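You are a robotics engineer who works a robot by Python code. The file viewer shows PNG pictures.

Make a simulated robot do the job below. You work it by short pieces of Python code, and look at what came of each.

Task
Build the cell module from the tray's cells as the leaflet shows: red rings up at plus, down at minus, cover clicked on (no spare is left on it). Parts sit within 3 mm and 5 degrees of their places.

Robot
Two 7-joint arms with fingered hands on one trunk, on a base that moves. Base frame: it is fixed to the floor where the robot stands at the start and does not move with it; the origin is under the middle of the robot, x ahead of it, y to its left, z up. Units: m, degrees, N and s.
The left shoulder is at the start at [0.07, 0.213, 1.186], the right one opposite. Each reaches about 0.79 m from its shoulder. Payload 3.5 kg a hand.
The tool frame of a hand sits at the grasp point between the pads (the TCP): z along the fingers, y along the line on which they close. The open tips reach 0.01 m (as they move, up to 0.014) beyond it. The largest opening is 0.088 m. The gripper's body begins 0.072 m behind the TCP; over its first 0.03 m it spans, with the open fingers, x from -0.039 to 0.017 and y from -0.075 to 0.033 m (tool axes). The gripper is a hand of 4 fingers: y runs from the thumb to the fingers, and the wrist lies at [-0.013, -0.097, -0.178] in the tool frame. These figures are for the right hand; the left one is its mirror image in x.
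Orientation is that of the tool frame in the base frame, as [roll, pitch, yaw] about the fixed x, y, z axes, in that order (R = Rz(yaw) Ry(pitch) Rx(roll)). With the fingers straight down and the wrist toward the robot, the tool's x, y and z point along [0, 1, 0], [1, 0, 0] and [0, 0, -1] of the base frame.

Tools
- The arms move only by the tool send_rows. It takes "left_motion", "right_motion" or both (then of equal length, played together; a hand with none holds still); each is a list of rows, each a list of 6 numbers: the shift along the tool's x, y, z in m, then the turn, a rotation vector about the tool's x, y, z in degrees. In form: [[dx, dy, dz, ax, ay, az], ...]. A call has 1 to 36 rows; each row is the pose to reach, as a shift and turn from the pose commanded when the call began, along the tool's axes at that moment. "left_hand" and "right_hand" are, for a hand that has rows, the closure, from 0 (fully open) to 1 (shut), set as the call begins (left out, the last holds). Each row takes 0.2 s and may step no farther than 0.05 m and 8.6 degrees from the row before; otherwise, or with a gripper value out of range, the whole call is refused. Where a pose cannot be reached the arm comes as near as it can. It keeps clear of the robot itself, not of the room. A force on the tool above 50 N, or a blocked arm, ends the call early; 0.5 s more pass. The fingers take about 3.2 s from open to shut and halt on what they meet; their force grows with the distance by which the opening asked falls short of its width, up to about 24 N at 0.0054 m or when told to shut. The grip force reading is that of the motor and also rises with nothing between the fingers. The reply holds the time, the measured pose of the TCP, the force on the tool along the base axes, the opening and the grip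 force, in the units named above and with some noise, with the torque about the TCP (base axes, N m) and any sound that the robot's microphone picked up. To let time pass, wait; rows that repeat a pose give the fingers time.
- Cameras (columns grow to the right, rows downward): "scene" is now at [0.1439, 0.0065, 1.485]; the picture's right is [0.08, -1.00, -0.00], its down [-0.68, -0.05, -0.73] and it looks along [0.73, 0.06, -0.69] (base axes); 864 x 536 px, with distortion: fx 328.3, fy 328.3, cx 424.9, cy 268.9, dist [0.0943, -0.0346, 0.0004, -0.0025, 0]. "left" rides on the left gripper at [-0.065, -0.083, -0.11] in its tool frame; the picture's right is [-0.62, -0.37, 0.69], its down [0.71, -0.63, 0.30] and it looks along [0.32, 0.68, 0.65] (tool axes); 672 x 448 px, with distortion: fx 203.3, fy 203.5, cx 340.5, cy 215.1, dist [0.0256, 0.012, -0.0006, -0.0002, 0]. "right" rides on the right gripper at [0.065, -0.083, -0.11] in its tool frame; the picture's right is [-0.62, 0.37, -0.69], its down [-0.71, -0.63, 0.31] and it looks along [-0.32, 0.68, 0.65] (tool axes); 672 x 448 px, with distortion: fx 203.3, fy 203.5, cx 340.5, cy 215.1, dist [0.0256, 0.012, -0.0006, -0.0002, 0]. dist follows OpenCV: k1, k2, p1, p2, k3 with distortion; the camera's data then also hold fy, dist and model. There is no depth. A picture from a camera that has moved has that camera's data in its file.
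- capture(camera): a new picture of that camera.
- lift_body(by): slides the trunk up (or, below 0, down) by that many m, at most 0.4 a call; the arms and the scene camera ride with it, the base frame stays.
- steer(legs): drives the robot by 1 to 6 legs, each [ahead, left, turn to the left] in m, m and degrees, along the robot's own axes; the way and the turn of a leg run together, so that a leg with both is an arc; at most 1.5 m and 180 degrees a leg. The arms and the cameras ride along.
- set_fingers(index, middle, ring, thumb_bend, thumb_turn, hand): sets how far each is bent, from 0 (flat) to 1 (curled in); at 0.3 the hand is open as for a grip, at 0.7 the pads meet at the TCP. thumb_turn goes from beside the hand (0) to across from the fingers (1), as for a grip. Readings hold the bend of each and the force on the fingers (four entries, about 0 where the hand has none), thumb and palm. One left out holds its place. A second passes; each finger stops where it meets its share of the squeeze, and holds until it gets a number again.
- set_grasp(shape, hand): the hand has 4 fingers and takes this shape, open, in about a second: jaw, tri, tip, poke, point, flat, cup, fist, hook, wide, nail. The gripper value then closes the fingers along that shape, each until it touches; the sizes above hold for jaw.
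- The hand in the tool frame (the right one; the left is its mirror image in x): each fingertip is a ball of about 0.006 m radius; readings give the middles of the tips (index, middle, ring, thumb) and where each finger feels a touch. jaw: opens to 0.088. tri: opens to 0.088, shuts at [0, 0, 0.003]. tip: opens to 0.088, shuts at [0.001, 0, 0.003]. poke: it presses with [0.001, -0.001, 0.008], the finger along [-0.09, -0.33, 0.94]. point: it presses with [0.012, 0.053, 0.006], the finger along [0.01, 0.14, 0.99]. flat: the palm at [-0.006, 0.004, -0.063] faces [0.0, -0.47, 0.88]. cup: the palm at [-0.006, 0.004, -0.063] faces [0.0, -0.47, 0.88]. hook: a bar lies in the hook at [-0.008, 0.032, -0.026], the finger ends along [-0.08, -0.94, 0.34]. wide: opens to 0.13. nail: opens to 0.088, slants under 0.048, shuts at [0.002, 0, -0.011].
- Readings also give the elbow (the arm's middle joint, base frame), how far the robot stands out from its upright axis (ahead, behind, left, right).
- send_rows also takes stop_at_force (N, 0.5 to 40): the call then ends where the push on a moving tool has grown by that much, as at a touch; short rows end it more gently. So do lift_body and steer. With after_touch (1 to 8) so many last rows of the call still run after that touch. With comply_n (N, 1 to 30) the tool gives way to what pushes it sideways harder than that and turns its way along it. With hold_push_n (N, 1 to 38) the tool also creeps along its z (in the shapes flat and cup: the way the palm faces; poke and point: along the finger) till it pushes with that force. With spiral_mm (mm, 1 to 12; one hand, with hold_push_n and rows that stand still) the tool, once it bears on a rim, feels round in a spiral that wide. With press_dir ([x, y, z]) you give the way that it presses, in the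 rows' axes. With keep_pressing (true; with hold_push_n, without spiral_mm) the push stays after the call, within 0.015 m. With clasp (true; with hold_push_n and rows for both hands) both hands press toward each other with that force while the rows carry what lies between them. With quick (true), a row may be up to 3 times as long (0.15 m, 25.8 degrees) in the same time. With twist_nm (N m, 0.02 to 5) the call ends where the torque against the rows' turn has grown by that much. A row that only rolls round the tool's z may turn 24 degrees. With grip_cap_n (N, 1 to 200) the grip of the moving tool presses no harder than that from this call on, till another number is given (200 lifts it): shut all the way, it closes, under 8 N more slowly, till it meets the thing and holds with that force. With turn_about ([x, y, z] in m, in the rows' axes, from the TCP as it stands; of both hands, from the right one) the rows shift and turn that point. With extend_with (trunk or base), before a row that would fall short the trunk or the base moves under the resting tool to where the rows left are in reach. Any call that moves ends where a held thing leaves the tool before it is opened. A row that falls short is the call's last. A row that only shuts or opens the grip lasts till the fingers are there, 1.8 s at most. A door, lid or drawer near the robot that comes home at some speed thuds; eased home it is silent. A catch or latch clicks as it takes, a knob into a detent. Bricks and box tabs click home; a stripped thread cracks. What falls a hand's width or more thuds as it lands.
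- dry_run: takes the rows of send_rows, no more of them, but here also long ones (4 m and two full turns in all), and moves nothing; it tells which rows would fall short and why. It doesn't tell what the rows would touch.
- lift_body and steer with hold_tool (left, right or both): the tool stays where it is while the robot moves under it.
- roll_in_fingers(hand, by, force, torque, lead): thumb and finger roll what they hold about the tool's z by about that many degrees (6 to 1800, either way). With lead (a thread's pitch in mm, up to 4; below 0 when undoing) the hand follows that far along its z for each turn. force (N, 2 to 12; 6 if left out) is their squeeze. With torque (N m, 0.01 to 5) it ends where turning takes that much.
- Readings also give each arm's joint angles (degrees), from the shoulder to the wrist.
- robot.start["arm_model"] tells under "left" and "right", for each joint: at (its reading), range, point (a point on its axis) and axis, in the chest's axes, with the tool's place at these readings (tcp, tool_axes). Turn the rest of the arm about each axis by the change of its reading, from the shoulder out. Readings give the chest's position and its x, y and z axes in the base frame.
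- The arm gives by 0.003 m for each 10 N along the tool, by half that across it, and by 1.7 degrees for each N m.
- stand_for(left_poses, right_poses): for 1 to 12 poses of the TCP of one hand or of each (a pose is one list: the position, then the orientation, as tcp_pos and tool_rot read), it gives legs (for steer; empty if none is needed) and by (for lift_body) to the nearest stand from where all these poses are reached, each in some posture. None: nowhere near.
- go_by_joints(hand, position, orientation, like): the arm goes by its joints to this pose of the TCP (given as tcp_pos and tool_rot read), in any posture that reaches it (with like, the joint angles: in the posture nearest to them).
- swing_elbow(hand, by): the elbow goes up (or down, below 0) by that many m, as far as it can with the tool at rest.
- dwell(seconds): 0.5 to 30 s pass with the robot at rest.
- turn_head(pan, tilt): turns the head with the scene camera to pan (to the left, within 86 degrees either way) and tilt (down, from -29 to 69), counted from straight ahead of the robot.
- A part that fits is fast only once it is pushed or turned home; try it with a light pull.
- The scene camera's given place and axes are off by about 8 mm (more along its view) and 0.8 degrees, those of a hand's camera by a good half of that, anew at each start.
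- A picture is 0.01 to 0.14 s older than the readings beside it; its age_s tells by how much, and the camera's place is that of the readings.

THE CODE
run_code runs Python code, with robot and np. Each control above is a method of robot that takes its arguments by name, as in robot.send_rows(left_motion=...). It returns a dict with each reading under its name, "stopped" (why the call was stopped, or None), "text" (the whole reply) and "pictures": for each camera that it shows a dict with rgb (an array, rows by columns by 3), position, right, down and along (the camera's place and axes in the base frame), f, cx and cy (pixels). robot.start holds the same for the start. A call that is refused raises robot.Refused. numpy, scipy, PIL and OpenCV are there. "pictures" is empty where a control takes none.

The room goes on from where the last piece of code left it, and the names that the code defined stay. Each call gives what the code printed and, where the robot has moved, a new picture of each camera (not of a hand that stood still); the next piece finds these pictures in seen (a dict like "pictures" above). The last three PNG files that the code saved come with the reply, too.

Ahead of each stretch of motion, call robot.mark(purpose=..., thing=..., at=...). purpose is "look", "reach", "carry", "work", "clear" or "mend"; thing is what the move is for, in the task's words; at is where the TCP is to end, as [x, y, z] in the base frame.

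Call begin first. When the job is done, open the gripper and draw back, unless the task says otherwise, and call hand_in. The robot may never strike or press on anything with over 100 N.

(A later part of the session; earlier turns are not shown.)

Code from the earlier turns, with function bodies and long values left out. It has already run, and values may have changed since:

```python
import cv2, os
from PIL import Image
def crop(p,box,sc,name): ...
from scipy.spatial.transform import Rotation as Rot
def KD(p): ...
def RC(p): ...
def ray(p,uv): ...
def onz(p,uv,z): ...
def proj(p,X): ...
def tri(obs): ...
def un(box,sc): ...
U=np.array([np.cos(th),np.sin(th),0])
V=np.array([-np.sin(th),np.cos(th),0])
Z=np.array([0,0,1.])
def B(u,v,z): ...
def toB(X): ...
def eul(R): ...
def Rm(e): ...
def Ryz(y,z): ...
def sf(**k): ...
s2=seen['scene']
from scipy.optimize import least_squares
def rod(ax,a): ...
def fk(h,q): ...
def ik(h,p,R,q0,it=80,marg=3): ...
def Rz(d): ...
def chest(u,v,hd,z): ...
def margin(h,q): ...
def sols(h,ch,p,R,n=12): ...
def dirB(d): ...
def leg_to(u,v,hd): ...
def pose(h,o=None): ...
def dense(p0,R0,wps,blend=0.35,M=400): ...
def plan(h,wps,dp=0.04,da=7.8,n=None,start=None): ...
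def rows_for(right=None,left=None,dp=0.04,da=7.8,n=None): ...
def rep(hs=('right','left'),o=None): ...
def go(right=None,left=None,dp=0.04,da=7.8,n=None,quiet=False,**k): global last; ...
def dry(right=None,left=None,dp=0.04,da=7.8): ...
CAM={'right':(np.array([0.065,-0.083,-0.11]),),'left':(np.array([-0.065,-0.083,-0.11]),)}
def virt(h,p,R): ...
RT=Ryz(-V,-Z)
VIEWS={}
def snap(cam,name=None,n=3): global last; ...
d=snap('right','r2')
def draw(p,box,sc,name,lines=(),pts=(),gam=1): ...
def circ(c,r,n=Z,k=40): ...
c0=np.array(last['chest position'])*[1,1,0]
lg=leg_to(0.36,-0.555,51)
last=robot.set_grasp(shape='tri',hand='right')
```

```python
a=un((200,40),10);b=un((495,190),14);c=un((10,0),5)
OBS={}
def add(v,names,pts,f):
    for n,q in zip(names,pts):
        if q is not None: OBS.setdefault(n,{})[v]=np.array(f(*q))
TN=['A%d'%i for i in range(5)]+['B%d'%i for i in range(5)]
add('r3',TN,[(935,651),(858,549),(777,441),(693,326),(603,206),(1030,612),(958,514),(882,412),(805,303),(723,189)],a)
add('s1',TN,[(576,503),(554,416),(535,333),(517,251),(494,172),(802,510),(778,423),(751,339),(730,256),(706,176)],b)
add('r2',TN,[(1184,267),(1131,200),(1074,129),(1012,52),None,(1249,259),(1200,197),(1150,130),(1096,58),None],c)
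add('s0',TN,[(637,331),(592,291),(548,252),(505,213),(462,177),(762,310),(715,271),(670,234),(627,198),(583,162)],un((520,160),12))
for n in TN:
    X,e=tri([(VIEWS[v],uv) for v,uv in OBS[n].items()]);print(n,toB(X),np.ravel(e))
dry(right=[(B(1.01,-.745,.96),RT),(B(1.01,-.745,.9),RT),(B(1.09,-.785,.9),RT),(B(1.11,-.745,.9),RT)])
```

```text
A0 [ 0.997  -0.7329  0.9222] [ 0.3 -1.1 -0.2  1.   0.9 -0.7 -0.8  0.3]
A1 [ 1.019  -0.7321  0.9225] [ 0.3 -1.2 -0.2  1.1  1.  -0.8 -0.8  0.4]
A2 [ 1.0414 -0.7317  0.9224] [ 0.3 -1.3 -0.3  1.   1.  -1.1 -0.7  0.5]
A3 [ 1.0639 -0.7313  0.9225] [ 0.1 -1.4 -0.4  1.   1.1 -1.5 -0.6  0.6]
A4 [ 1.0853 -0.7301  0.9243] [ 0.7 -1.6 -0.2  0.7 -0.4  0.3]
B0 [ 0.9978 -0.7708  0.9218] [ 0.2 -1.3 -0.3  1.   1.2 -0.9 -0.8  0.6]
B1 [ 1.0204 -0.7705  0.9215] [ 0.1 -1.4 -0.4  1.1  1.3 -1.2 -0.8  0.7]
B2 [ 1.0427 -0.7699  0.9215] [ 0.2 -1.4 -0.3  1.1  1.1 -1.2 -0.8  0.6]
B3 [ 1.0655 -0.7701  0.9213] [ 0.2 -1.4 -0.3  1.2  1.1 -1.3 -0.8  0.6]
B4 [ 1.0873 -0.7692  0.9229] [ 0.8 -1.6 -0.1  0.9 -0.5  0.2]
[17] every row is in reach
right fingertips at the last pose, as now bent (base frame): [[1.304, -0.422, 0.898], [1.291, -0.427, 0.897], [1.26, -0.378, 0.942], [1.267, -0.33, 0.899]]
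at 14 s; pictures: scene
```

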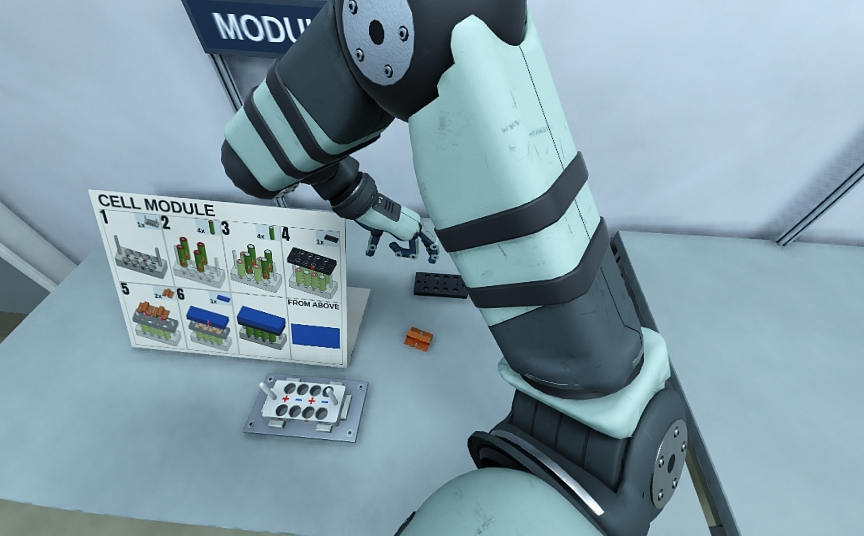

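```python
robot.mark(purpose="reach",thing="first plus cell",at=list(B(.997,-.733,.91)))
go(right=[(B(.97,-.69,1.0),RT),(B(.997,-.733,.955),RT)],right_hand=0.68)
print(last['right_fingertips'],last['right_bend'])
d=snap('right','r4');snap('scene','s4')
draw(d,(220,130,420,320),6,'a.png',gam=.8,pts=[pose('right')[0]+pose('right')[1]@np.array(t) for t in last['right_fingertips']])
```

```text
t 17.9 stopped None {"right joints allow a turn about the tool's z of": [140.0, -310.0]} chest [ 0.3648 -0.5517  1.1855]
  right [ 0.9981 -0.732   0.9549] y [ 0.0017 -1.     -0.0052] z [-0.      0.0052 -1.    ] F [ 0.1  0.4 -0.4] open 0.0287 ff [0.0, 0.0, 0.0, 0.0, 0.0, 0.0] 
    q [144.0, 38.2, -26.5, 98.4, 53.5, -24.4, 69.9] elb [ 0.8184 -0.6335  1.35  ]
[[0.0072, 0.0203, 0.0036], [-0.0071, 0.0201, 0.0035], [-0.021, -0.0055, -0.0457], [0.0008, -0.021, 0.0031]] [0.57, 0.57, 0.95, 0.58, 1.0]
at 18 s; pictures: scene, right, a.png
```

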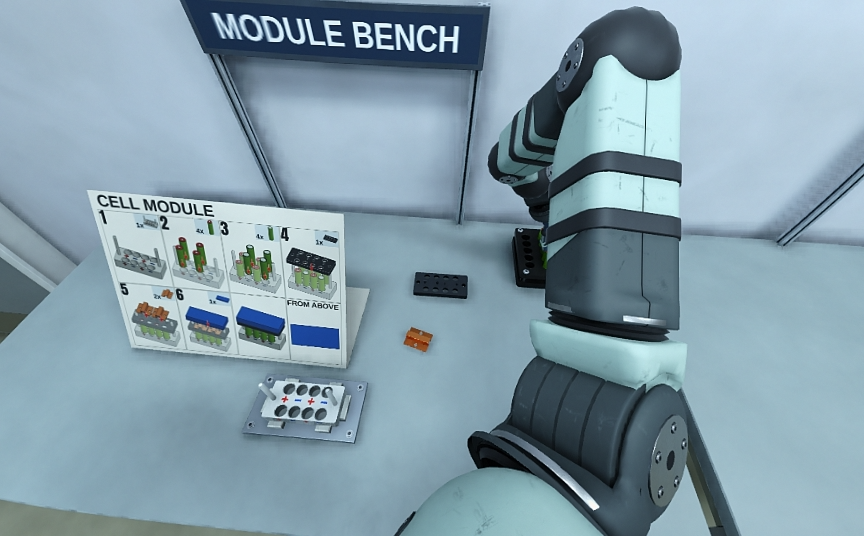

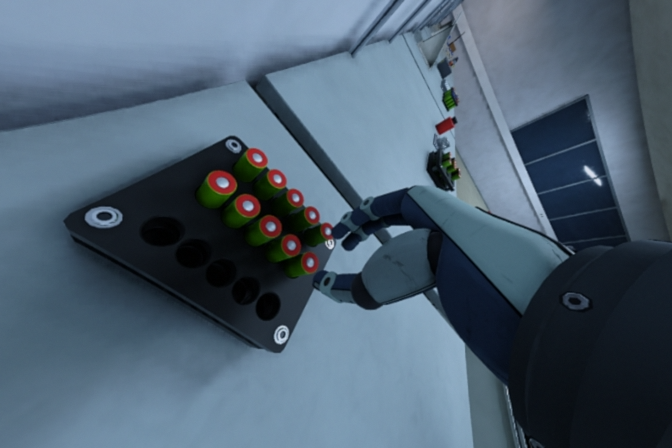

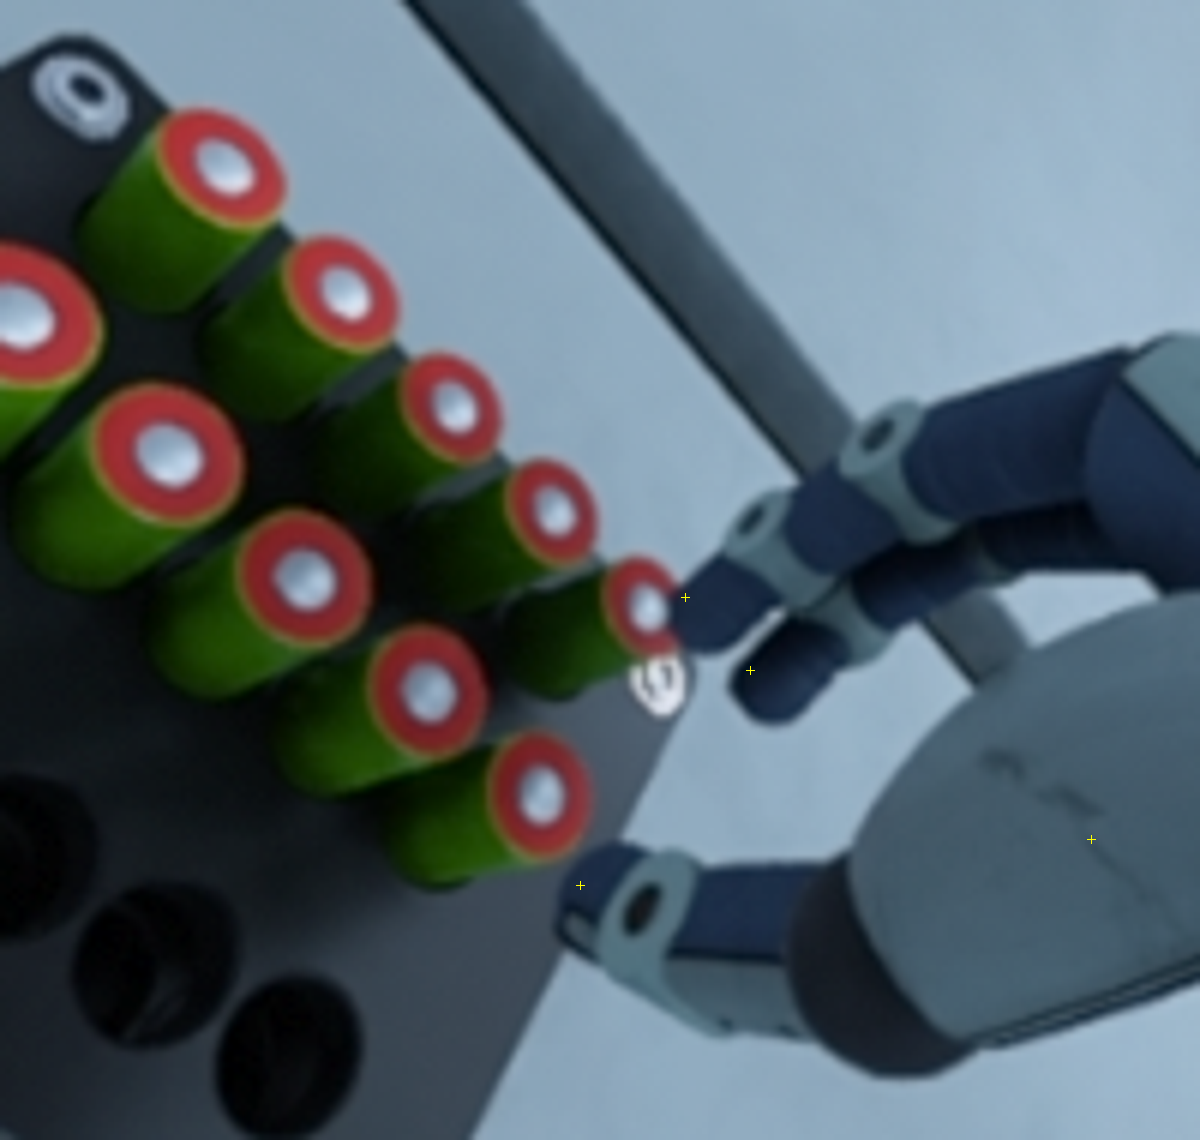

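```python
def ortho(p,c,hu,hv,res=0.00025,gam=1):
    # rows: u decreasing, cols: v decreasing
    us=np.arange(hu,-hu-1e-9,-res);vs=np.arange(hv,-hv-1e-9,-res)
    G=c+us[:,None,None]*U+vs[None,:,None]*V
    m=proj(p,G.reshape(-1,3)).reshape(len(us),len(vs),2).astype(np.float32)
    im=cv2.remap(p['rgb'],m[...,0],m[...,1],cv2.INTER_CUBIC)
    if gam!=1: im=(255*(im/255.)**gam).astype(np.uint8)
    return im,G
def proj(p,X):
    X=np.atleast_2d(X).astype(float);c=(X-np.array(p['position']))@RC(p);x=c[:,0]/c[:,2];y=c[:,1]/c[:,2];k1,k2,p1,p2,k3=p['dist'];r2=x*x+y*y;g=1+k1*r2+k2*r2*r2+k3*r2**3
    return np.stack([p['f']*(x*g+2*p1*x*y+p2*(r2+2*x*x))+p['cx'],p['fy']*(y*g+p1*(r2+2*y*y)+2*p2*x*y)+p['cy']],1)
def sheet(ims,cols,name,labels=None):
    ims=[np.ascontiguousarray(i) for i in ims]
    if labels:
        for i,t in zip(ims,labels):cv2.putText(i,str(t),(3,16),0,0.6,(255,0,255),2)
    while len(ims)%cols:ims.append(np.zeros_like(ims[0]))
    Image.fromarray(np.vstack([np.hstack(ims[i:i+cols]) for i in range(0,len(ims),cols)])).save(name)
VIEWS['sa']=dict(s2,cam='scene')
vs=list(VIEWS)
sheet([ortho(VIEWS[v],B(.662,-.286,.871),.07,.11,.0005)[0] for v in vs],3,'a.png',vs)
```

```text
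at 18 s; pictures: a.png
```

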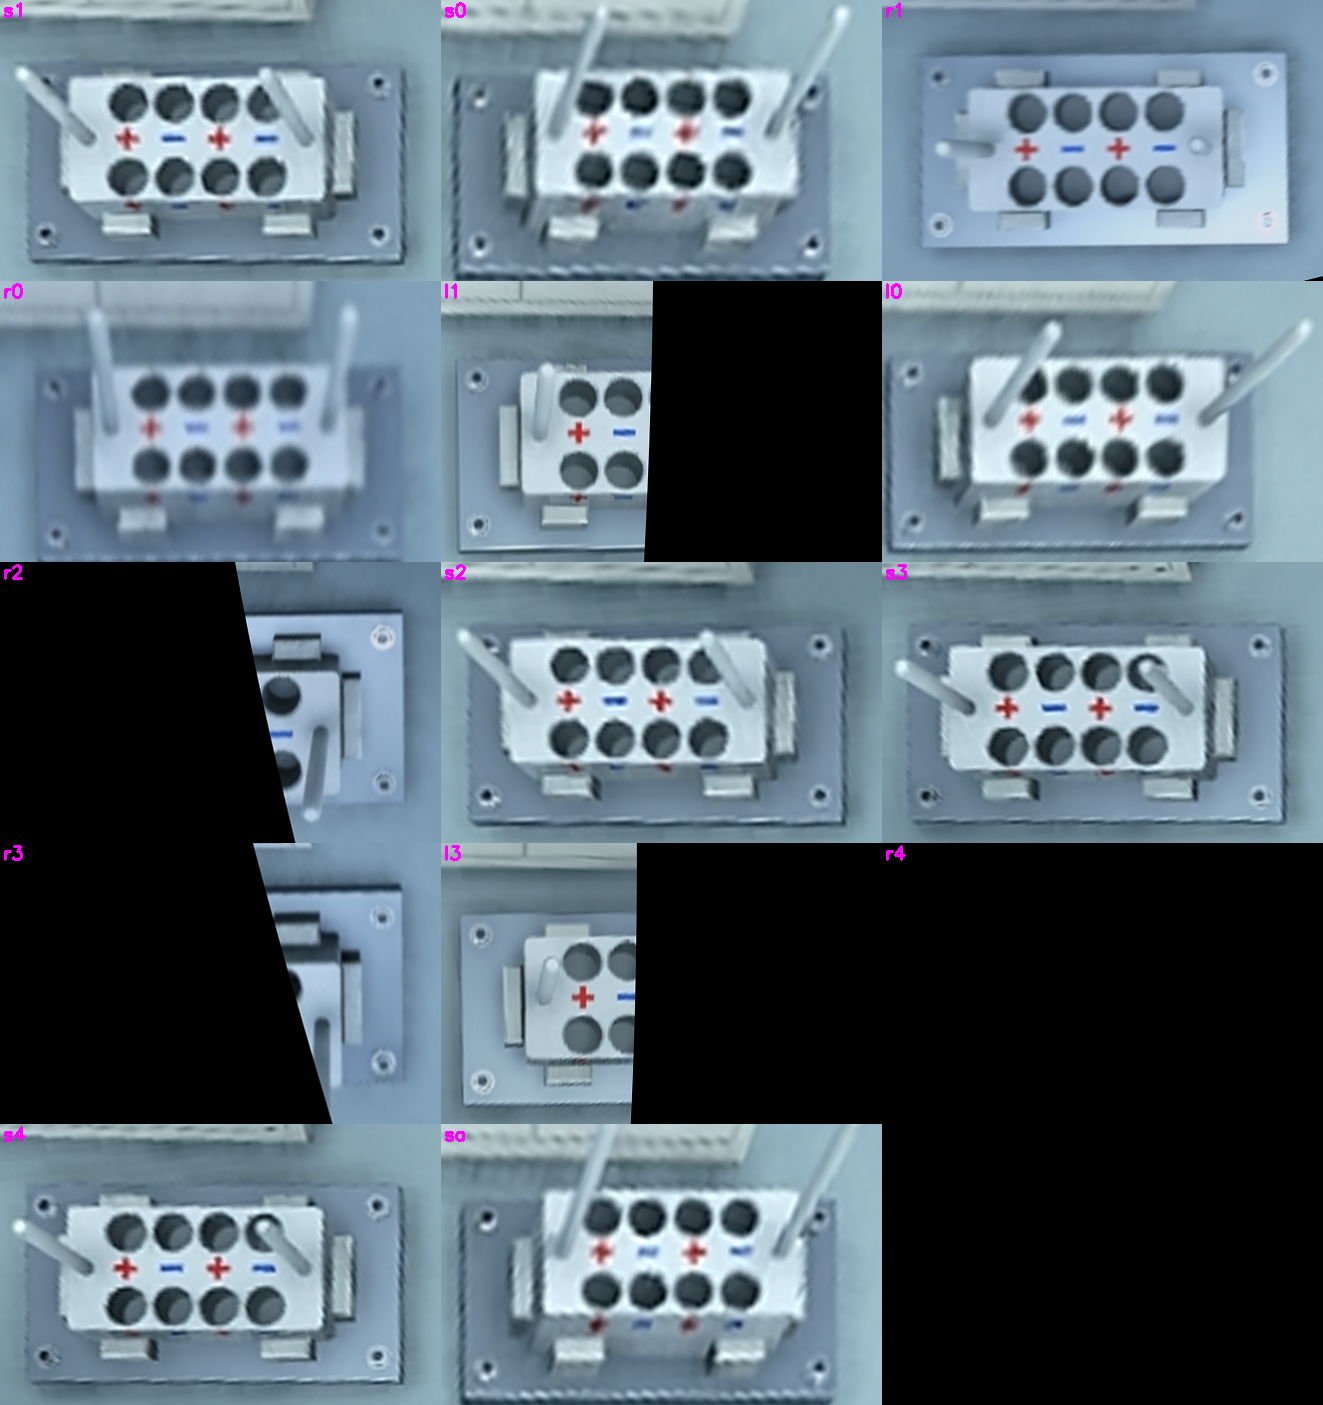

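```python
from scipy.ndimage import map_coordinates, gaussian_filter1d, gaussian_filter
def chan(p,kind):
    x=p['rgb'].astype(float)
    return {'gray':x.mean(2),'red':x[...,0]-x[...,1],'blue':x[...,2],'R':x[...,0],'green':x[...,1]-x[...,2],'rb':x[...,0]-x[...,2]}[kind]
def fitc(p,c,r,kind='gray',sign=1,w=0.003,it=3,minfrac=0.5,fixr=False,amask=None):
    I=chan(p,kind) if isinstance(kind,str) else kind;c=np.array(c,float);t=np.linspace(0,2*np.pi,60,endpoint=False);D=np.cos(t)[:,None]*U+np.sin(t)[:,None]*V
    for k in range(it):
        rs=np.linspace(max(r-w,0.0002),r+w,61);G=c+rs[None,:,None]*D[:,None,:];m=proj(p,G.reshape(-1,3))
        val=map_coordinates(I,[m[:,1],m[:,0]],order=3,mode='nearest').reshape(60,61)
        ins=((m[:,0]>0)&(m[:,0]<I.shape[1]-1)&(m[:,1]>0)&(m[:,1]<I.shape[0]-1)).reshape(60,61).all(1)
        g=sign*gaussian_filter1d(val,2,axis=1,order=1);j=g.argmax(1);st=g.max(1);ok=ins&(j>0)&(j<60)&(st>0.3*np.median(st[ins]) if ins.any() else False)
        if amask is not None: ok&=amask(np.degrees(t))
        if ok.mean()<minfrac:return None
        E=rs[j][:,None]*np.c_[np.cos(t),np.sin(t)];E=E[ok];r0=r
        o=least_squares(lambda x:(np.linalg.norm(E-x[:2],axis=1)-(r0 if fixr else x[2]))*1e3,[0,0,r],loss='cauchy',f_scale=0.25,x_scale=1e-3)
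        c=c+o.x[0]*U+o.x[1]*V;r=o.x[2];w=max(w*0.7,0.0015)
    return c,r,np.median(abs(o.fun))
def tilef(i,cols,c,hu,hv,res):
    W=int(round(2*hv/res))+1;H=int(round(2*hu/res))+1
    return lambda x,y:c+(hu-(y-(i//cols)*H)*res)*U+(hv-(x-(i%cols)*W)*res)*V
man={'s1':[(127,139),(45,233),(379,234),None,(379,82),(22,74),(267,74)],'s0':[(594,133),(480,243),(812,243),(480,97),None,(602,12),(843,12)],'r1':[(1026,149),(939,224),(1267,221),(939,77),(1265,73),(943,149),(1197,145)],
'r0':[(151,428),(56,535),(383,530),(55,387),(381,386),(95,312),(349,312)],'l1':[(579,433),(479,524),None,(477,378),None,(547,369),None],'l0':[(1029,420),(914,521),(1236,518),(912,373),None,(1055,327),(1305,326)],
'r2':[(143,735),None,(384,782),None,(382,637),None,(312,815)],'s2':[(568,701),(486,795),(820,795),None,(819,645),(464,636),(707,637)],'s3':[(1007,708),(927,795),(1259,796),(926,645),(1260,645),(902,666),(1146,668)],
'r3':[None,None,(383,1062),None,(381,917),None,None],'l3':[(583,997),(482,1081),None,(480,934),None,(552,964),None],'s4':[(126,1268),(45,1355),(377,1357),(44,1205),(378,1205),(20,1227),(264,1228)],'sa':[(602,1252),(487,1371),(819,1367),(488,1217),(819,1217),None,None]}
for i,v in enumerate(vs):
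    if v not in man:continue
    f=tilef(i,3,B(.662,-.286,.871),.07,.11,.0005);p=VIEWS[v]
    for n,q in zip(['plus1','sFL','sFR','sBL','sBR','postL','postR'],man[v]):
        if q is not None: OBS.setdefault(n,{})[v]=proj(p,f(*q))[0]
    if man[v][0]:
        c1=f(*man[v][0]);rr=[]
        for k in range(4):
            for nm,du in (('F',-.0185),('K',.0185)):
                o=fitc(p,c1+du*U-k*.023*V,.0098,minfrac=.7)
                if o and o[2]<.3: OBS.setdefault('h%s%d'%(nm,k),{})[v]=proj(p,o[0])[0];rr.append(round(o[1]*1e3,1))
        print(v,rr)
vs2=['s0','s1','s4','r1','r2','r3']
sheet([ortho(VIEWS[v],B(.945,-.495,.852),.05,.09,.0004,.6)[0] for v in vs2],3,'a.png',vs2)
vs3=['s0','s1','s4','r2','r3','r4']
sheet([ortho(VIEWS[v],B(1.045,-.733,.892),.09,.09,.0004,.6)[0] for v in vs3],3,'b.png',vs3)
vs4=['s0','s1','s4','r1','r2','r3']
sheet([ortho(VIEWS[v],B(.81,-.468,.842),.05,.05,.00025,.8)[0] for v in vs4],3,'c.png',vs4)
```

```text
s1 [np.float64(9.8), np.float64(9.7), np.float64(9.8), np.float64(9.8), np.float64(9.6), np.float64(9.9), np.float64(9.8)]
s0 [np.float64(9.2), np.float64(9.5), np.float64(9.3), np.float64(9.5), np.float64(9.6), np.float64(9.3), np.float64(9.5)]
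r1 [np.float64(9.7), np.float64(9.8), np.float64(9.8), np.float64(9.7), np.float64(9.7), np.float64(9.8), np.float64(9.7), np.float64(9.8)]
r0 [np.float64(9.2), np.float64(9.3), np.float64(9.1), np.float64(8.9), np.float64(8.9), np.float64(9.1), np.float64(9.0)]
l1 [np.float64(9.6), np.float64(9.5), np.float64(9.5), np.float64(9.6)]
l0 [np.float64(9.5), np.float64(9.5), np.float64(9.2), np.float64(9.3), np.float64(9.4), np.float64(9.3), np.float64(9.4)]
r2 [np.float64(9.7)]
s2 [np.float64(9.9), np.float64(9.4), np.float64(9.6), np.float64(9.7), np.float64(9.7), np.float64(9.7), np.float64(10.0)]
s3 [np.float64(9.8), np.float64(10.0), np.float64(9.8), np.float64(9.7), np.float64(10.0), np.float64(9.9), np.float64(10.0), np.float64(9.8)]
l3 [np.float64(9.8), np.float64(9.7)]
s4 [np.float64(9.8), np.float64(9.9), np.float64(9.7), np.float64(9.7), np.float64(9.8), np.float64(10.0), np.float64(9.8), np.float64(9.8)]
sa [np.float64(9.5), np.float64(9.4), np.float64(9.4), np.float64(9.4), np.float64(9.5), np.float64(9.4), np.float64(9.6), np.float64(9.4)]
at 18 s; pictures: a.png, b.png, c.png
```

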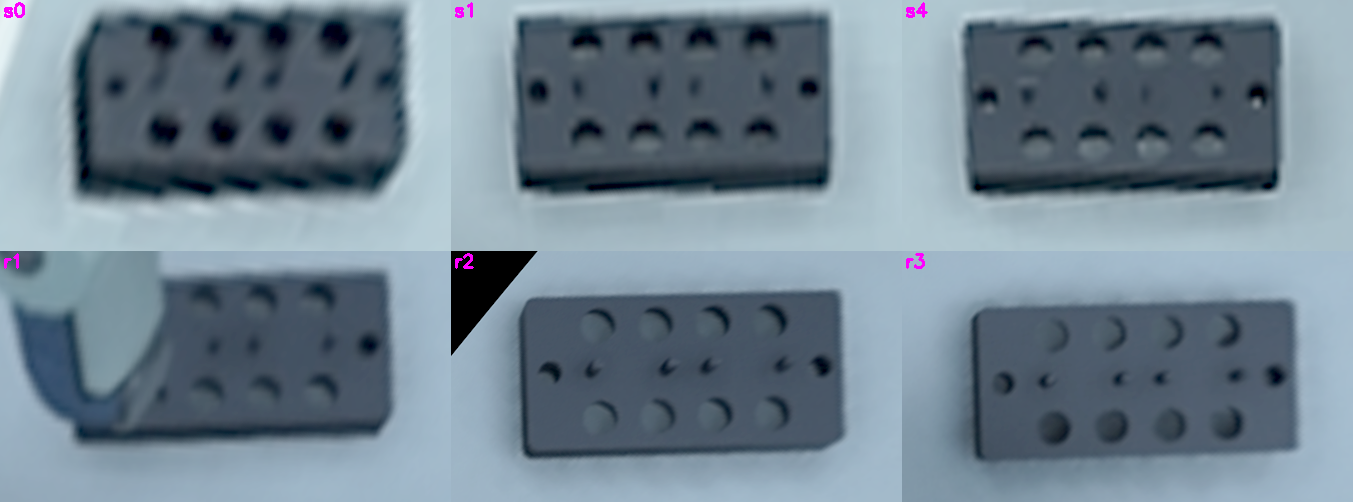

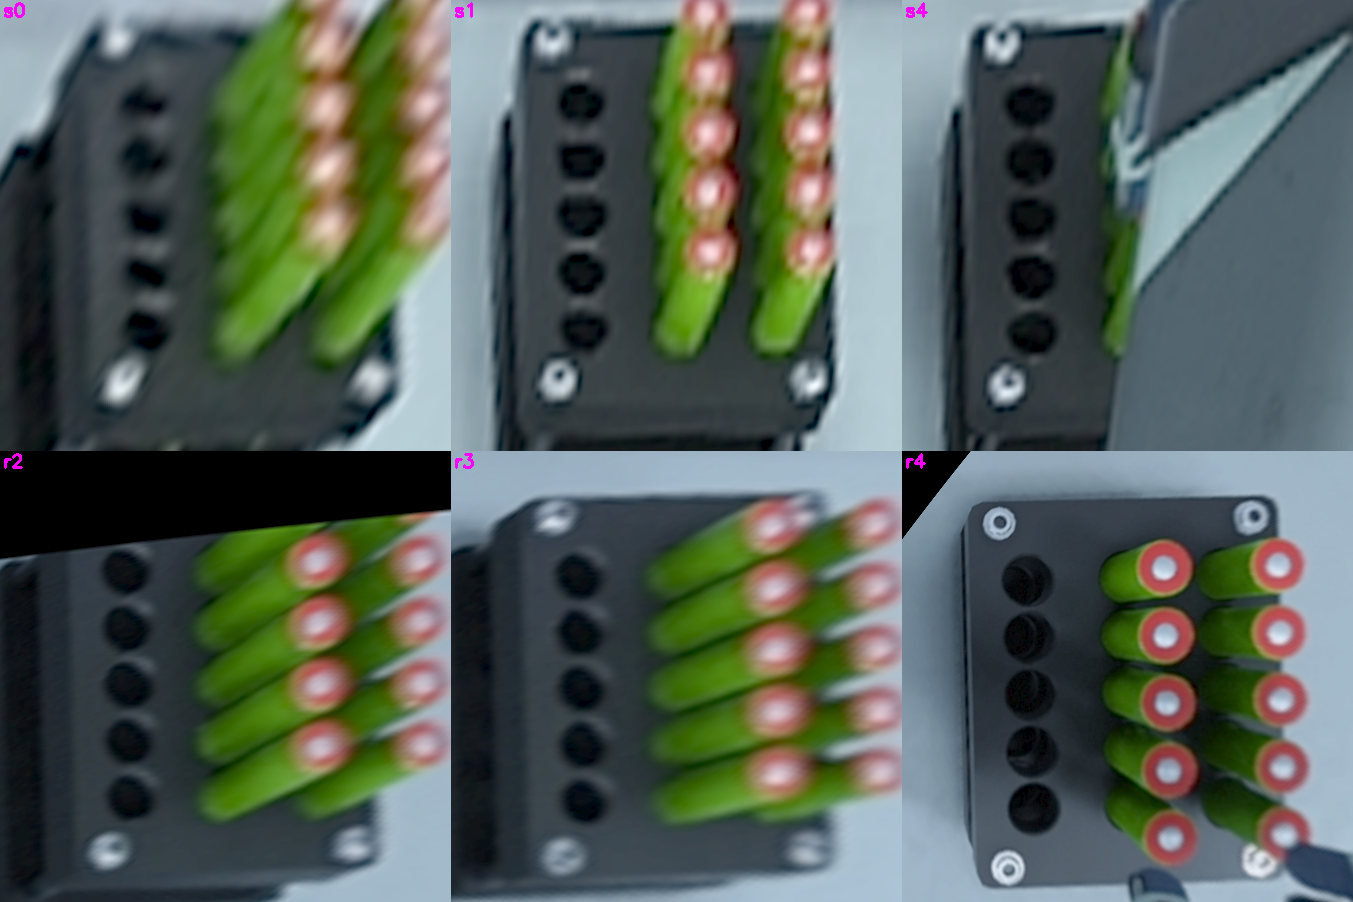

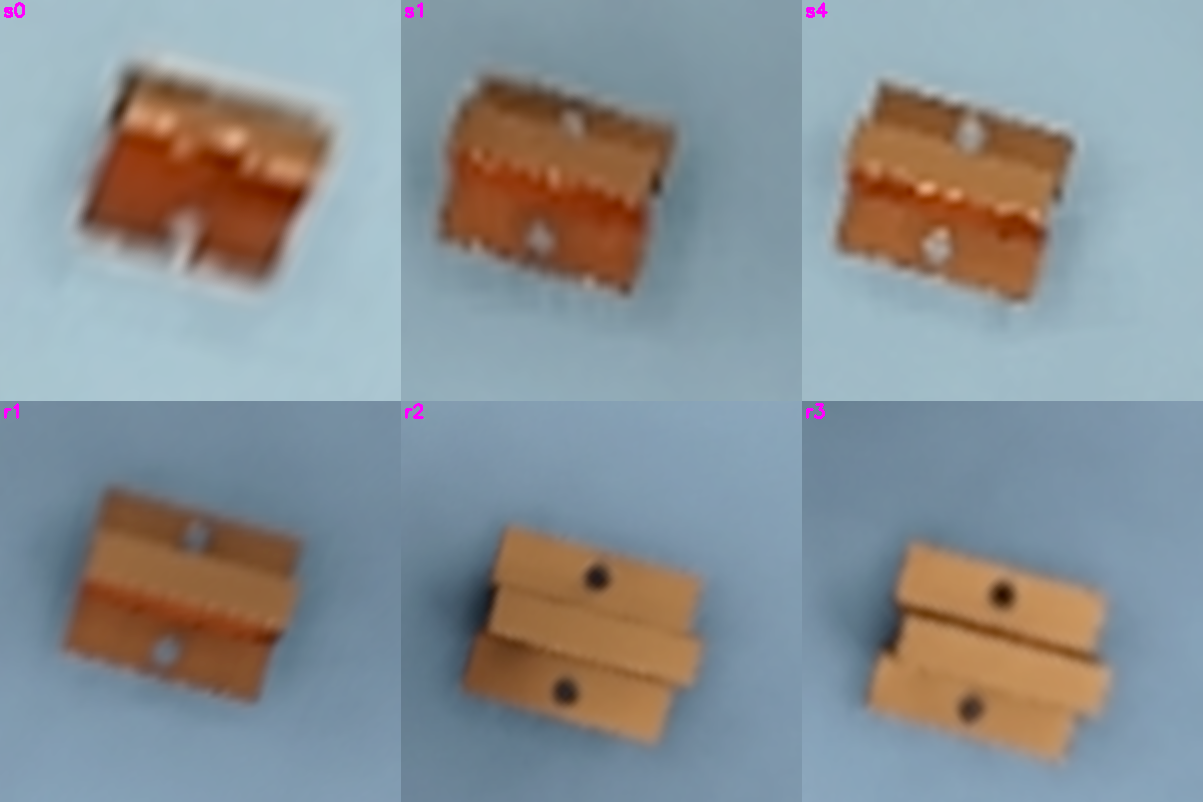

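```python
def addt(vs_,cols,c,hu,hv,res,names,M):
    for i,v in enumerate(vs_):
        if v in M:
            f=tilef(i,cols,c,hu,hv,res)
            for n,q in zip(names,M[v]):
                if q is not None: OBS.setdefault(n,{})[v]=proj(VIEWS[v],f(*q))[0]
addt(vs2,3,B(.945,-.495,.852),.05,.09,.0004,['tpL','tpR'],{'s0':[(116,86),(385,80)],'s1':[(538,92),(809,89)],'s4':[(987,99),(1258,96)],'r1':[None,(369,344)],'r2':[(549,373),(821,367)],'r3':[(1002,383),(1274,376)]})
addt(vs3,3,B(1.045,-.733,.892),.09,.09,.0004,['tBL','tFL','tFR','th0','th4'],{'s0':[(116,40),(123,380),(372,379),None,None],'s1':[(551,43),(558,382),(808,379),(584,330),(580,102)],'s4':[(1002,44),(1006,385),None,(1033,333),(1030,104)],'r2':[None,(108,852),(352,846),(131,796),(125,572)],'r3':[(553,517),(562,856),(810,850),(585,801),(579,575)],'r4':[(999,523),(1008,868),(1258,861),(1034,808),(1027,580)]})
addt(vs4,3,B(.81,-.468,.842),.05,.05,.00025,['b1K','b1F'],{'s1':[(573,122),(540,238)],'s4':[(970,132),(937,247)],'r1':[(197,535),(166,651)],'r2':[(597,577),(565,692)],'r3':[(1002,595),(971,709)]})
def celltop(v,X,p=None):
    p=p or VIEWS[v];o=fitc(p,X,.004,'red',1,w=.002,minfrac=.8)
    return None if o is None else proj(p,o[0])[0]
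f=tilef(5,3,B(1.045,-.733,.892),.09,.09,.0004)
for n,q in zip(TN,[(1170,838),(1169,770),(1168,703),(1166,635),(1163,567),(1284,834),(1283,767),(1281,699),(1280,632),(1277,565)]):
    OBS[n]['r4']=proj(VIEWS['r4'],f(*q))[0]
for n in TN:
    for v in ('r2','r3','r4'):
        if v in OBS[n]:
            q=celltop(v,onz(VIEWS[v],OBS[n][v],.922))
            if q is not None: OBS[n][v]=q
a=un((280,150),4);b=un((50,0),4);c=un((260,0),4);e=un((105,155),5);g=un((345,0),6)
OBS['leafTR']={'s0':a(783,41),'r0':b(1156,213),'l0':c(324,177),'s1':e(1222,128)}
OBS['leafBR']={'s0':a(807,503),'r0':b(848,622),'l0':c(738,482),'s1':e(1245,858)}
OBS['leafBL']={'s0':a(171,600),'l0':c(402,1050),'s1':e(236,797),'l1':g(315,1053)}
a=un((220,130),6)
TIPS=[('right',np.array(t),np.array(a(*q))) for t,q in zip([last['right_fingertips'][i] for i in (0,1,3)],[(712,611),(773,682),(610,895)])]
CAM['right']=(np.array([0.065,-0.083,-0.11]),CAM['right'][1]);CAM['left']=(np.array([-0.065,-0.083,-0.11]),CAM['left'][1])
p,R=pose('right');print(R.T@(VIEWS['r4']['position']-p),Rot.from_matrix((R@CAM['right'][1]).T@RC(VIEWS['r4'])).as_rotvec(degrees=True))
STAND={v:(0 if v[1] in '0a' else 1 if v[1] in '12' else 2) for v in VIEWS};CUR=2
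MNT={c_:np.zeros(6) for c_ in ('scene','right','left')};ODO={};PV={};PTS={}
def corr(p,m=None,od=None,pv=None):
    m=MNT[p['cam']] if m is None else m
    if pv is not None:m=m+pv
    R=RC(p);pos=np.array(p['position'])+R@m[:3]*1e-3;R=R@cv2.Rodrigues(np.radians(m[3:]))[0]
    if od is not None:
        c=B(.4,-.4,0);Q=Rz(od[2]);pos=Q@(pos-c)+c+np.array([od[0],od[1],0])*1e-3;R=Q@R
    d=dict(p);d.update(position=pos,right=R[:,0],down=R[:,1],along=R[:,2]);return d
def CV(v): return corr(VIEWS[v],od=ODO.get(STAND.get(v,CUR)),pv=PV.get(v))
def BA(show=True,spv=(0.7,0.08)):
    names=[n for n in OBS if len(OBS[n])>=2];vv=sorted({v for n in names for v in OBS[n]});cams=list(MNT)
    for v in vv: STAND.setdefault(v,CUR)
    sts=sorted({STAND[v] for v in vv}-{CUR})
    X0=np.array([PTS[n] if n in PTS else tri([(CV(v),uv) for v,uv in OBS[n].items()])[0] for n in names])
    byv={v:([i for i,n in enumerate(names) if v in OBS[n]],np.array([OBS[n][v] for n in names if v in OBS[n]])) for v in vv}
    def unp(x):
        m=dict(zip(cams,x[:18].reshape(3,6)));k=18+3*len(sts);od=dict(zip(sts,x[18:k].reshape(-1,3)));pv=dict(zip(vv,x[k:k+6*len(vv)].reshape(-1,6)));return m,od,pv,X0+x[k+6*len(vv):].reshape(-1,3)*1e-3
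    def res(x,det=False):
        m,od,pv,X=unp(x);r={}
        for v in vv: r[v]=((proj(corr(VIEWS[v],m[VIEWS[v]['cam']],od.get(STAND[v]),pv[v]),X[byv[v][0]])-byv[v][1])/0.3).ravel()
        r['tips']=np.concatenate([(proj(corr(virt(h,np.zeros(3),np.eye(3)),m[h]),t)[0]-uv)/0.7 for h,t,uv in TIPS])
        r['m']=np.concatenate([m[c_]/(np.array([8,8,10,.8,.8,.8])*(1 if c_=='scene' else .55)) for c_ in cams])
        r['od']=np.concatenate([od[k]/np.array([5,5,.5]) for k in sts]);r['pv']=np.concatenate([pv[v]/np.repeat(spv,3) for v in vv])
        return r if det else np.concatenate(list(r.values()))
    o=least_squares(res,np.zeros(18+3*len(sts)+6*len(vv)+X0.size),loss='soft_l1',f_scale=2,max_nfev=40)
    m,od,pv,X=unp(o.x);MNT.update(m);ODO.clear();ODO.update(od);PV.update(pv);PTS.update(zip(names,X))
    sd=np.sqrt(np.diag(np.linalg.inv(o.jac.T@o.jac)))
    print({k:round(float(np.sqrt(np.mean(v**2))),2) for k,v in res(o.x,True).items()});print({k:np.round(v,2) for k,v in m.items()},'\nsd',np.round(sd[:18],2),'\nodo',od)
    if show:
        for n,x,s_ in zip(names,X,sd[-X.size:].reshape(-1,3)):
            if show is True or n.startswith(show):print(n,toB(x),np.round(s_,1))
BA()
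print({k:np.round(v,2) for k,v in PV.items()})
```

```text
[ 0.0651 -0.0827 -0.1106] [-0.0369  0.1105 -0.1655]
{'l0': 0.42, 'l1': 0.5, 'l3': 0.44, 'r0': 0.62, 'r1': 0.44, 'r2': 0.44, 'r3': 0.47, 'r4': 0.22, 's0': 0.47, 's1': 0.34, 's2': 0.36, 's3': 0.43, 's4': 0.41, 'sa': 0.52, 'tips': 0.41, 'm': 0.47, 'od': 0.13, 'pv': 0.35}
{'scene': array([ 2.98,  1.57,  3.05, -0.04, -0.17, -0.5 ]), 'right': array([-3.27, -2.23, -3.39,  0.04,  0.33,  0.14]), 'left': array([-1.72,  0.05, -3.82,  0.22,  0.3 , -0.1 ])} 
sd [1.51 1.49 1.25 0.11 0.13 0.11 0.44 0.43 0.94 0.1  0.1  0.1  1.58 1.42 1.2  0.15 0.16 0.14] 
odo {0: array([-0.8936, -0.1977, -0.0868]), 1: array([-0.6343, -0.6239, -0.0026])}
A0 [ 0.9987 -0.7319  0.9231] [0.7 0.9 1.1]
A1 [ 1.0212 -0.7313  0.9231] [0.8 0.9 1.1]
A2 [ 1.0436 -0.7309  0.923 ] [0.8 0.9 1.1]
A3 [ 1.0659 -0.7302  0.9232] [0.8 1.  1.1]
A4 [ 1.0882 -0.7296  0.9233] [0.9 1.  1.2]
B0 [ 0.9996 -0.77    0.9228] [0.8 1.  1.1]
B1 [ 1.0221 -0.7697  0.9227] [0.8 1.  1.1]
B2 [ 1.0444 -0.7688  0.9228] [0.8 1.  1.2]
B3 [ 1.0668 -0.7686  0.9227] [0.9 1.1 1.2]
B4 [ 1.0892 -0.7676  0.9233] [0.9 1.1 1.3]
plus1 [ 0.6535 -0.2494  0.882 ] [0.9 0.9 1.2]
sFL [ 0.6154 -0.1993  0.8603] [1.  1.  1.3]
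sFR [ 0.6167 -0.3671  0.8601] [0.8 0.8 1.2]
sBR [ 0.6927 -0.3664  0.8606] [0.7 0.7 1.2]
postL [ 0.6529 -0.2303  0.9447] [0.9 0.9 1.1]
postR [ 0.6539 -0.3362  0.944 ] [0.8 0.8 1.1]
hF0 [ 0.6353 -0.2492  0.8811] [0.9 0.9 1.2]
hK0 [ 0.6713 -0.249   0.8809] [0.9 0.9 1.2]
hF1 [ 0.6356 -0.2717  0.8808] [0.9 0.9 1.2]
hK1 [ 0.6716 -0.2714  0.8809] [0.9 0.9 1.2]
hF2 [ 0.6359 -0.2943  0.881 ] [0.9 0.9 1.2]
hK2 [ 0.6717 -0.2939  0.8812] [0.8 0.9 1.2]
hF3 [ 0.636  -0.3168  0.8811] [0.8 0.9 1.2]
sBL [ 0.691  -0.1987  0.8608] [1.  1.  1.3]
hK3 [ 0.6719 -0.3162  0.8809] [0.8 0.8 1.2]
tpL [ 0.945  -0.4417  0.8623] [0.7 0.7 1.3]
tpR [ 0.9472 -0.5477  0.8625] [0.7 0.7 1.3]
tBL [ 1.1095 -0.6802  0.8971] [0.8 0.9 1.2]
tFL [ 0.9751 -0.6832  0.8974] [0.7 0.8 1.1]
tFR [ 0.9773 -0.7813  0.8974] [0.8 1.  1.2]
th0 [ 0.9978 -0.6939  0.8958] [0.7 0.8 1.1]
th4 [ 1.0874 -0.6915  0.8957] [0.8 0.9 1.2]
b1K [ 0.8182 -0.4634  0.8541] [0.6 0.7 1.3]
b1F [ 0.7902 -0.4558  0.8535] [0.6 0.7 1.2]
leafTR [ 0.8781 -0.3333  1.1145] [1.3 0.9 1.1]
leafBR [ 0.7281 -0.331   0.8561] [1.1 0.9 1.5]
leafBL [0.7322 0.0892 0.855 ] [1.6 1.8 1.9]
{'l0': array([-0.01,  0.14, -0.13, -0.01, -0.  ,  0.01]), 'l1': array([ 0.12, -0.36, -0.35,  0.02,  0.03, -0.02]), 'l3': array([-0.15,  0.21,  0.43, -0.  , -0.02,  0.01]), 'r0': array([-0.02, -0.27,  0.46,  0.01, -0.01,  0.09]), 'r1': array([-0.15,  0.44, -0.3 , -0.  , -0.03, -0.04]), 'r2': array([ 0.5 ,  0.29, -0.97, -0.06,  0.04, -0.04]), 'r3': array([-0.31,  0.15,  0.25,  0.02,  0.01,  0.02]), 'r4': array([ 0.02, -0.21,  0.23,  0.01,  0.  , -0.01]), 's0': array([ 0.05,  0.24, -0.3 , -0.02, -0.01, -0.03]), 's1': array([-0.14,  0.04,  0.27,  0.02, -0.  ,  0.01]), 's2': array([-0.09, -0.07,  0.02,  0.01,  0.01,  0.01]), 's3': array([ 0.06, -0.12,  0.2 ,  0.02,  0.01, -0.03]), 's4':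 array([ 0.09,  0.01, -0.16, -0.04,  0.01,  0.01]), 'sa': array([ 0.05, -0.08, -0.01,  0.  , -0.01,  0.03])}
at 18 s; pictures: none, as the robot has not moved
```

```python
def still(h,n=1,**k):
    global last
    last=robot.send_rows(**{h+'_motion':[[0]*6]*n},**k);rep([h]);print('    tips',last[h+'_fingertips']);return last
def gp(n):
    X=PTS[n].copy();X[2]=0.9145;return X-0.0005*RT[:,1]
robot.mark(purpose="reach",thing="first plus cell",at=list(gp('A0')))
go(right=[(gp('A0'),RT)],dp=0.015)
still('right',1,right_hand=1.0,grip_cap_n=16)
d=corr(snap('right','r5'))
p,R=pose('right')
draw(d,(260,180,400,320),8,'a.png',gam=.7,pts=[p+R@np.array(t) for t in last['right_fingertips']]+[PTS[n] for n in TN])
```

```text
t 19.2 stopped None {'right_touch': [[0.0056, 0.0337, -0.0082], [-0.0025, 0.036, -0.0084], None, None], "right joints allow a turn about the tool's z of": [140.0, -310.0]} chest [ 0.3647 -0.5516  1.1852]
  right [ 0.997  -0.73    0.9143] y [ 0.0018 -1.      0.0052] z [-0.007  -0.0052 -1.    ] F [-2.7  2.4  1.9] open 0.0284 ff [0.3, 3.3, 0.1, 0.0, 0.1, 0.0] 
    q [136.3, 41.0, -22.6, 96.3, 51.8, -21.5, 73.2] elb [ 0.8364 -0.6319  1.3236]
t 21.0 stopped None {'left_mean force': [-0.11, 0.06, -0.02], 'right_mean force': [-0.64, 0.04, 0.35], 'right_touch': [[0.0062, 0.0088, 0.0027], [-0.0044, 0.0091, 0.0054], None, [0.0012, -0.0084, 0.0025]], "right joints allow a turn about the tool's z of": [140.0, -310.0]} chest [ 0.3668 -0.5508  1.1854]
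  right [ 0.9982 -0.7309  0.9148] y [ 0.0035 -1.      0.0052] z [-0.0035 -0.0052 -1.    ] F [ 0.4 -0.2  0.6] open 0.0111 ff [6.1, 6.9, 0.0, 0.0, 10.9, 0.0] 
    q [136.5, 41.1, -22.8, 96.3, 51.7, -21.4, 73.1] elb [ 0.8339 -0.633   1.3216]
    tips [[0.0074, 0.0126, 0.0035], [-0.0072, 0.0096, 0.0033], [-0.0205, -0.0055, -0.0501], [0.0016, -0.0118, 0.0024]]
at 21 s; pictures: scene, right, a.png
```

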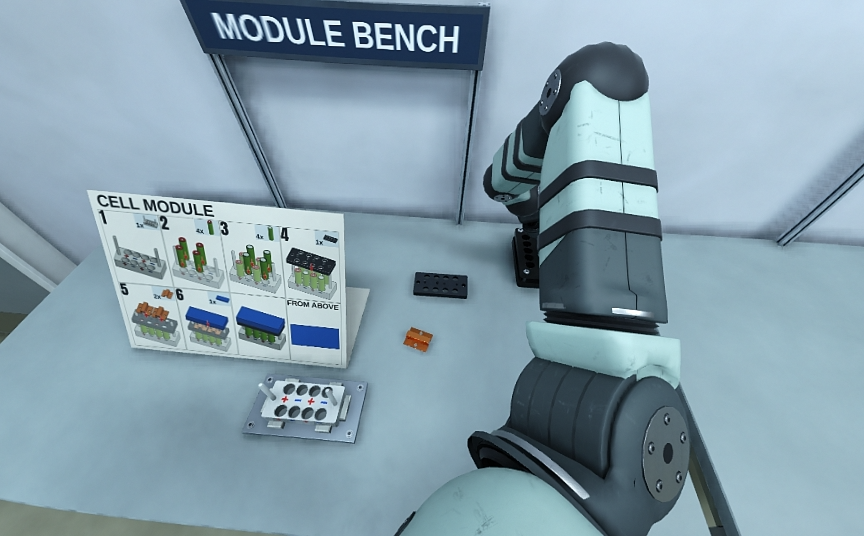

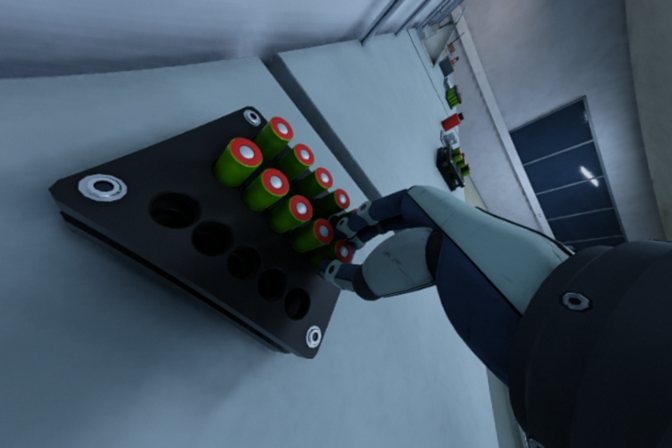

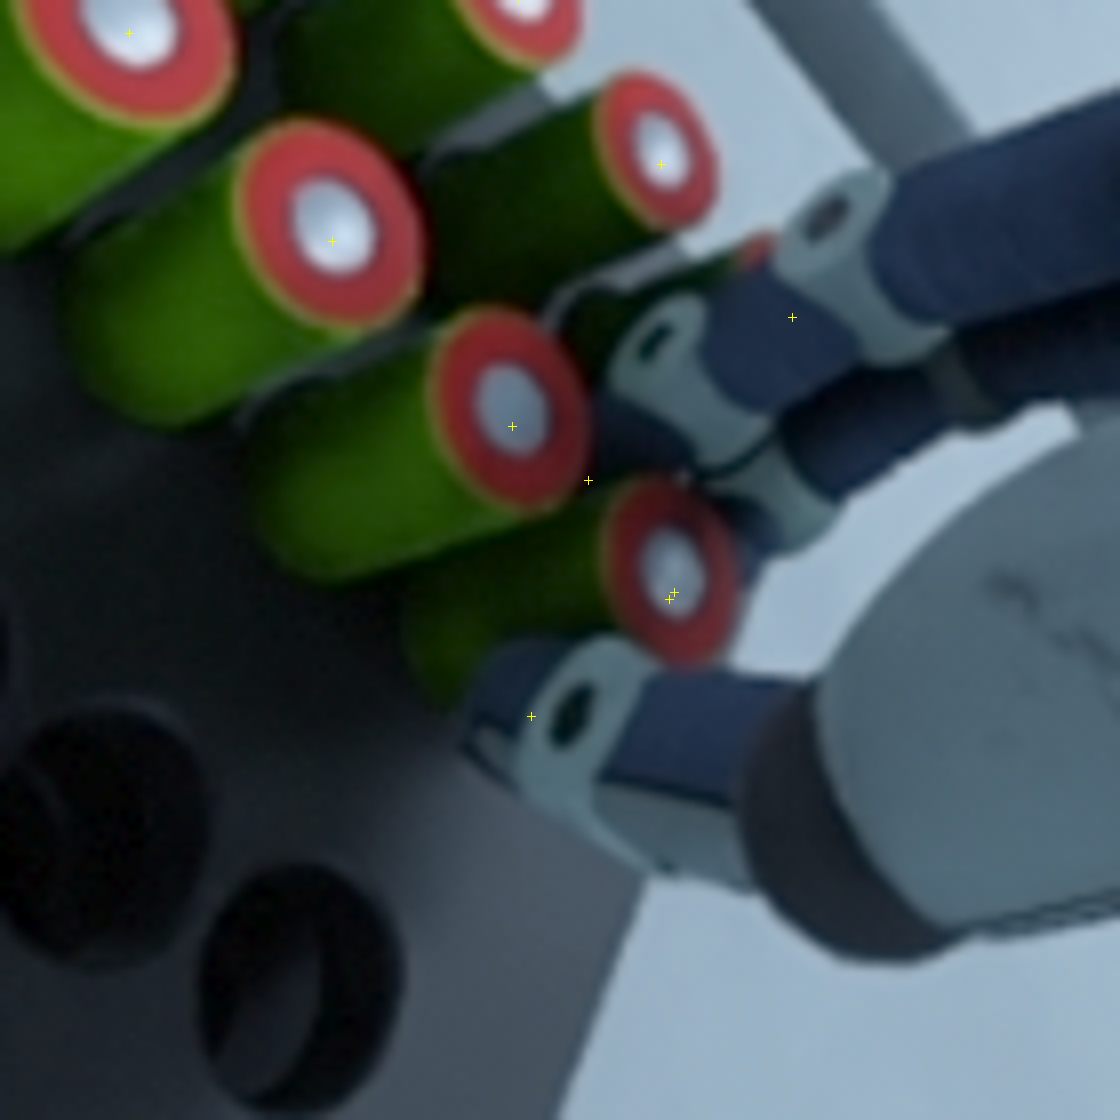

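```python
def RD(a): return Ryz(dirB(a),-Z)
def at(X,z): return np.array([X[0],X[1],z])
p,R=pose('right')
wp=[(at(p,.965),R),(at(p,.995)+B(-.01,.005,0),RT),(B(.74,-.45,1.04),RD(-150)),(at(PTS['hF0'],1.025)+B(-.005,-.03,0),RD(-178)),(at(PTS['hF0'],.99),RD(180)),(at(PTS['hF0'],.952),RD(180))]
dry(right=wp)
ch=(np.array(last['chest position']),np.array(last['chest axes']).T)
for q in sols('right',ch,wp[-1][0],wp[-1][1],8): print(np.round(q),toB((ch[1]@fk('right',q)[2][3:].T).T+ch[0]).ravel())
```

```text
[21] right hand would fall short: row 13, 14, 15, 16, 17, 18, 19, 20, 21 (row 13: joint 5, 7 at its end (1 is at the shoulder); short by 0.015 m and 2.0 degrees; another posture of the arm reaches the last pose; with extend_with the robot looks for a place from which the rows are in reach)
right fingertips at the last pose, as now bent (base frame): [[0.673, -0.057, 0.948], [0.67, -0.043, 0.948], [0.681, -0.025, 1.001], [0.694, -0.044, 0.949]]
[ 117.   17.   48.   97.   20.  -47. -122.] [ 0.7924 -0.4676  1.2977  0.7396 -0.2813  1.1862  0.7322 -0.2366  1.1298  0.6991 -0.2366  1.0859]
[ 119.   15.   43.   98.   13.  -47. -119.] [ 0.7843 -0.4644  1.308   0.7414 -0.2834  1.1842  0.7322 -0.2366  1.1298  0.6991 -0.2366  1.0858]
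[128.  -9.   6.  94. -47. -42. -89.] [ 0.693  -0.4115  1.3418  0.7649 -0.2854  1.172   0.7322 -0.2366  1.1298  0.6991 -0.2366  1.0858]
at 21 s; pictures: scene
```

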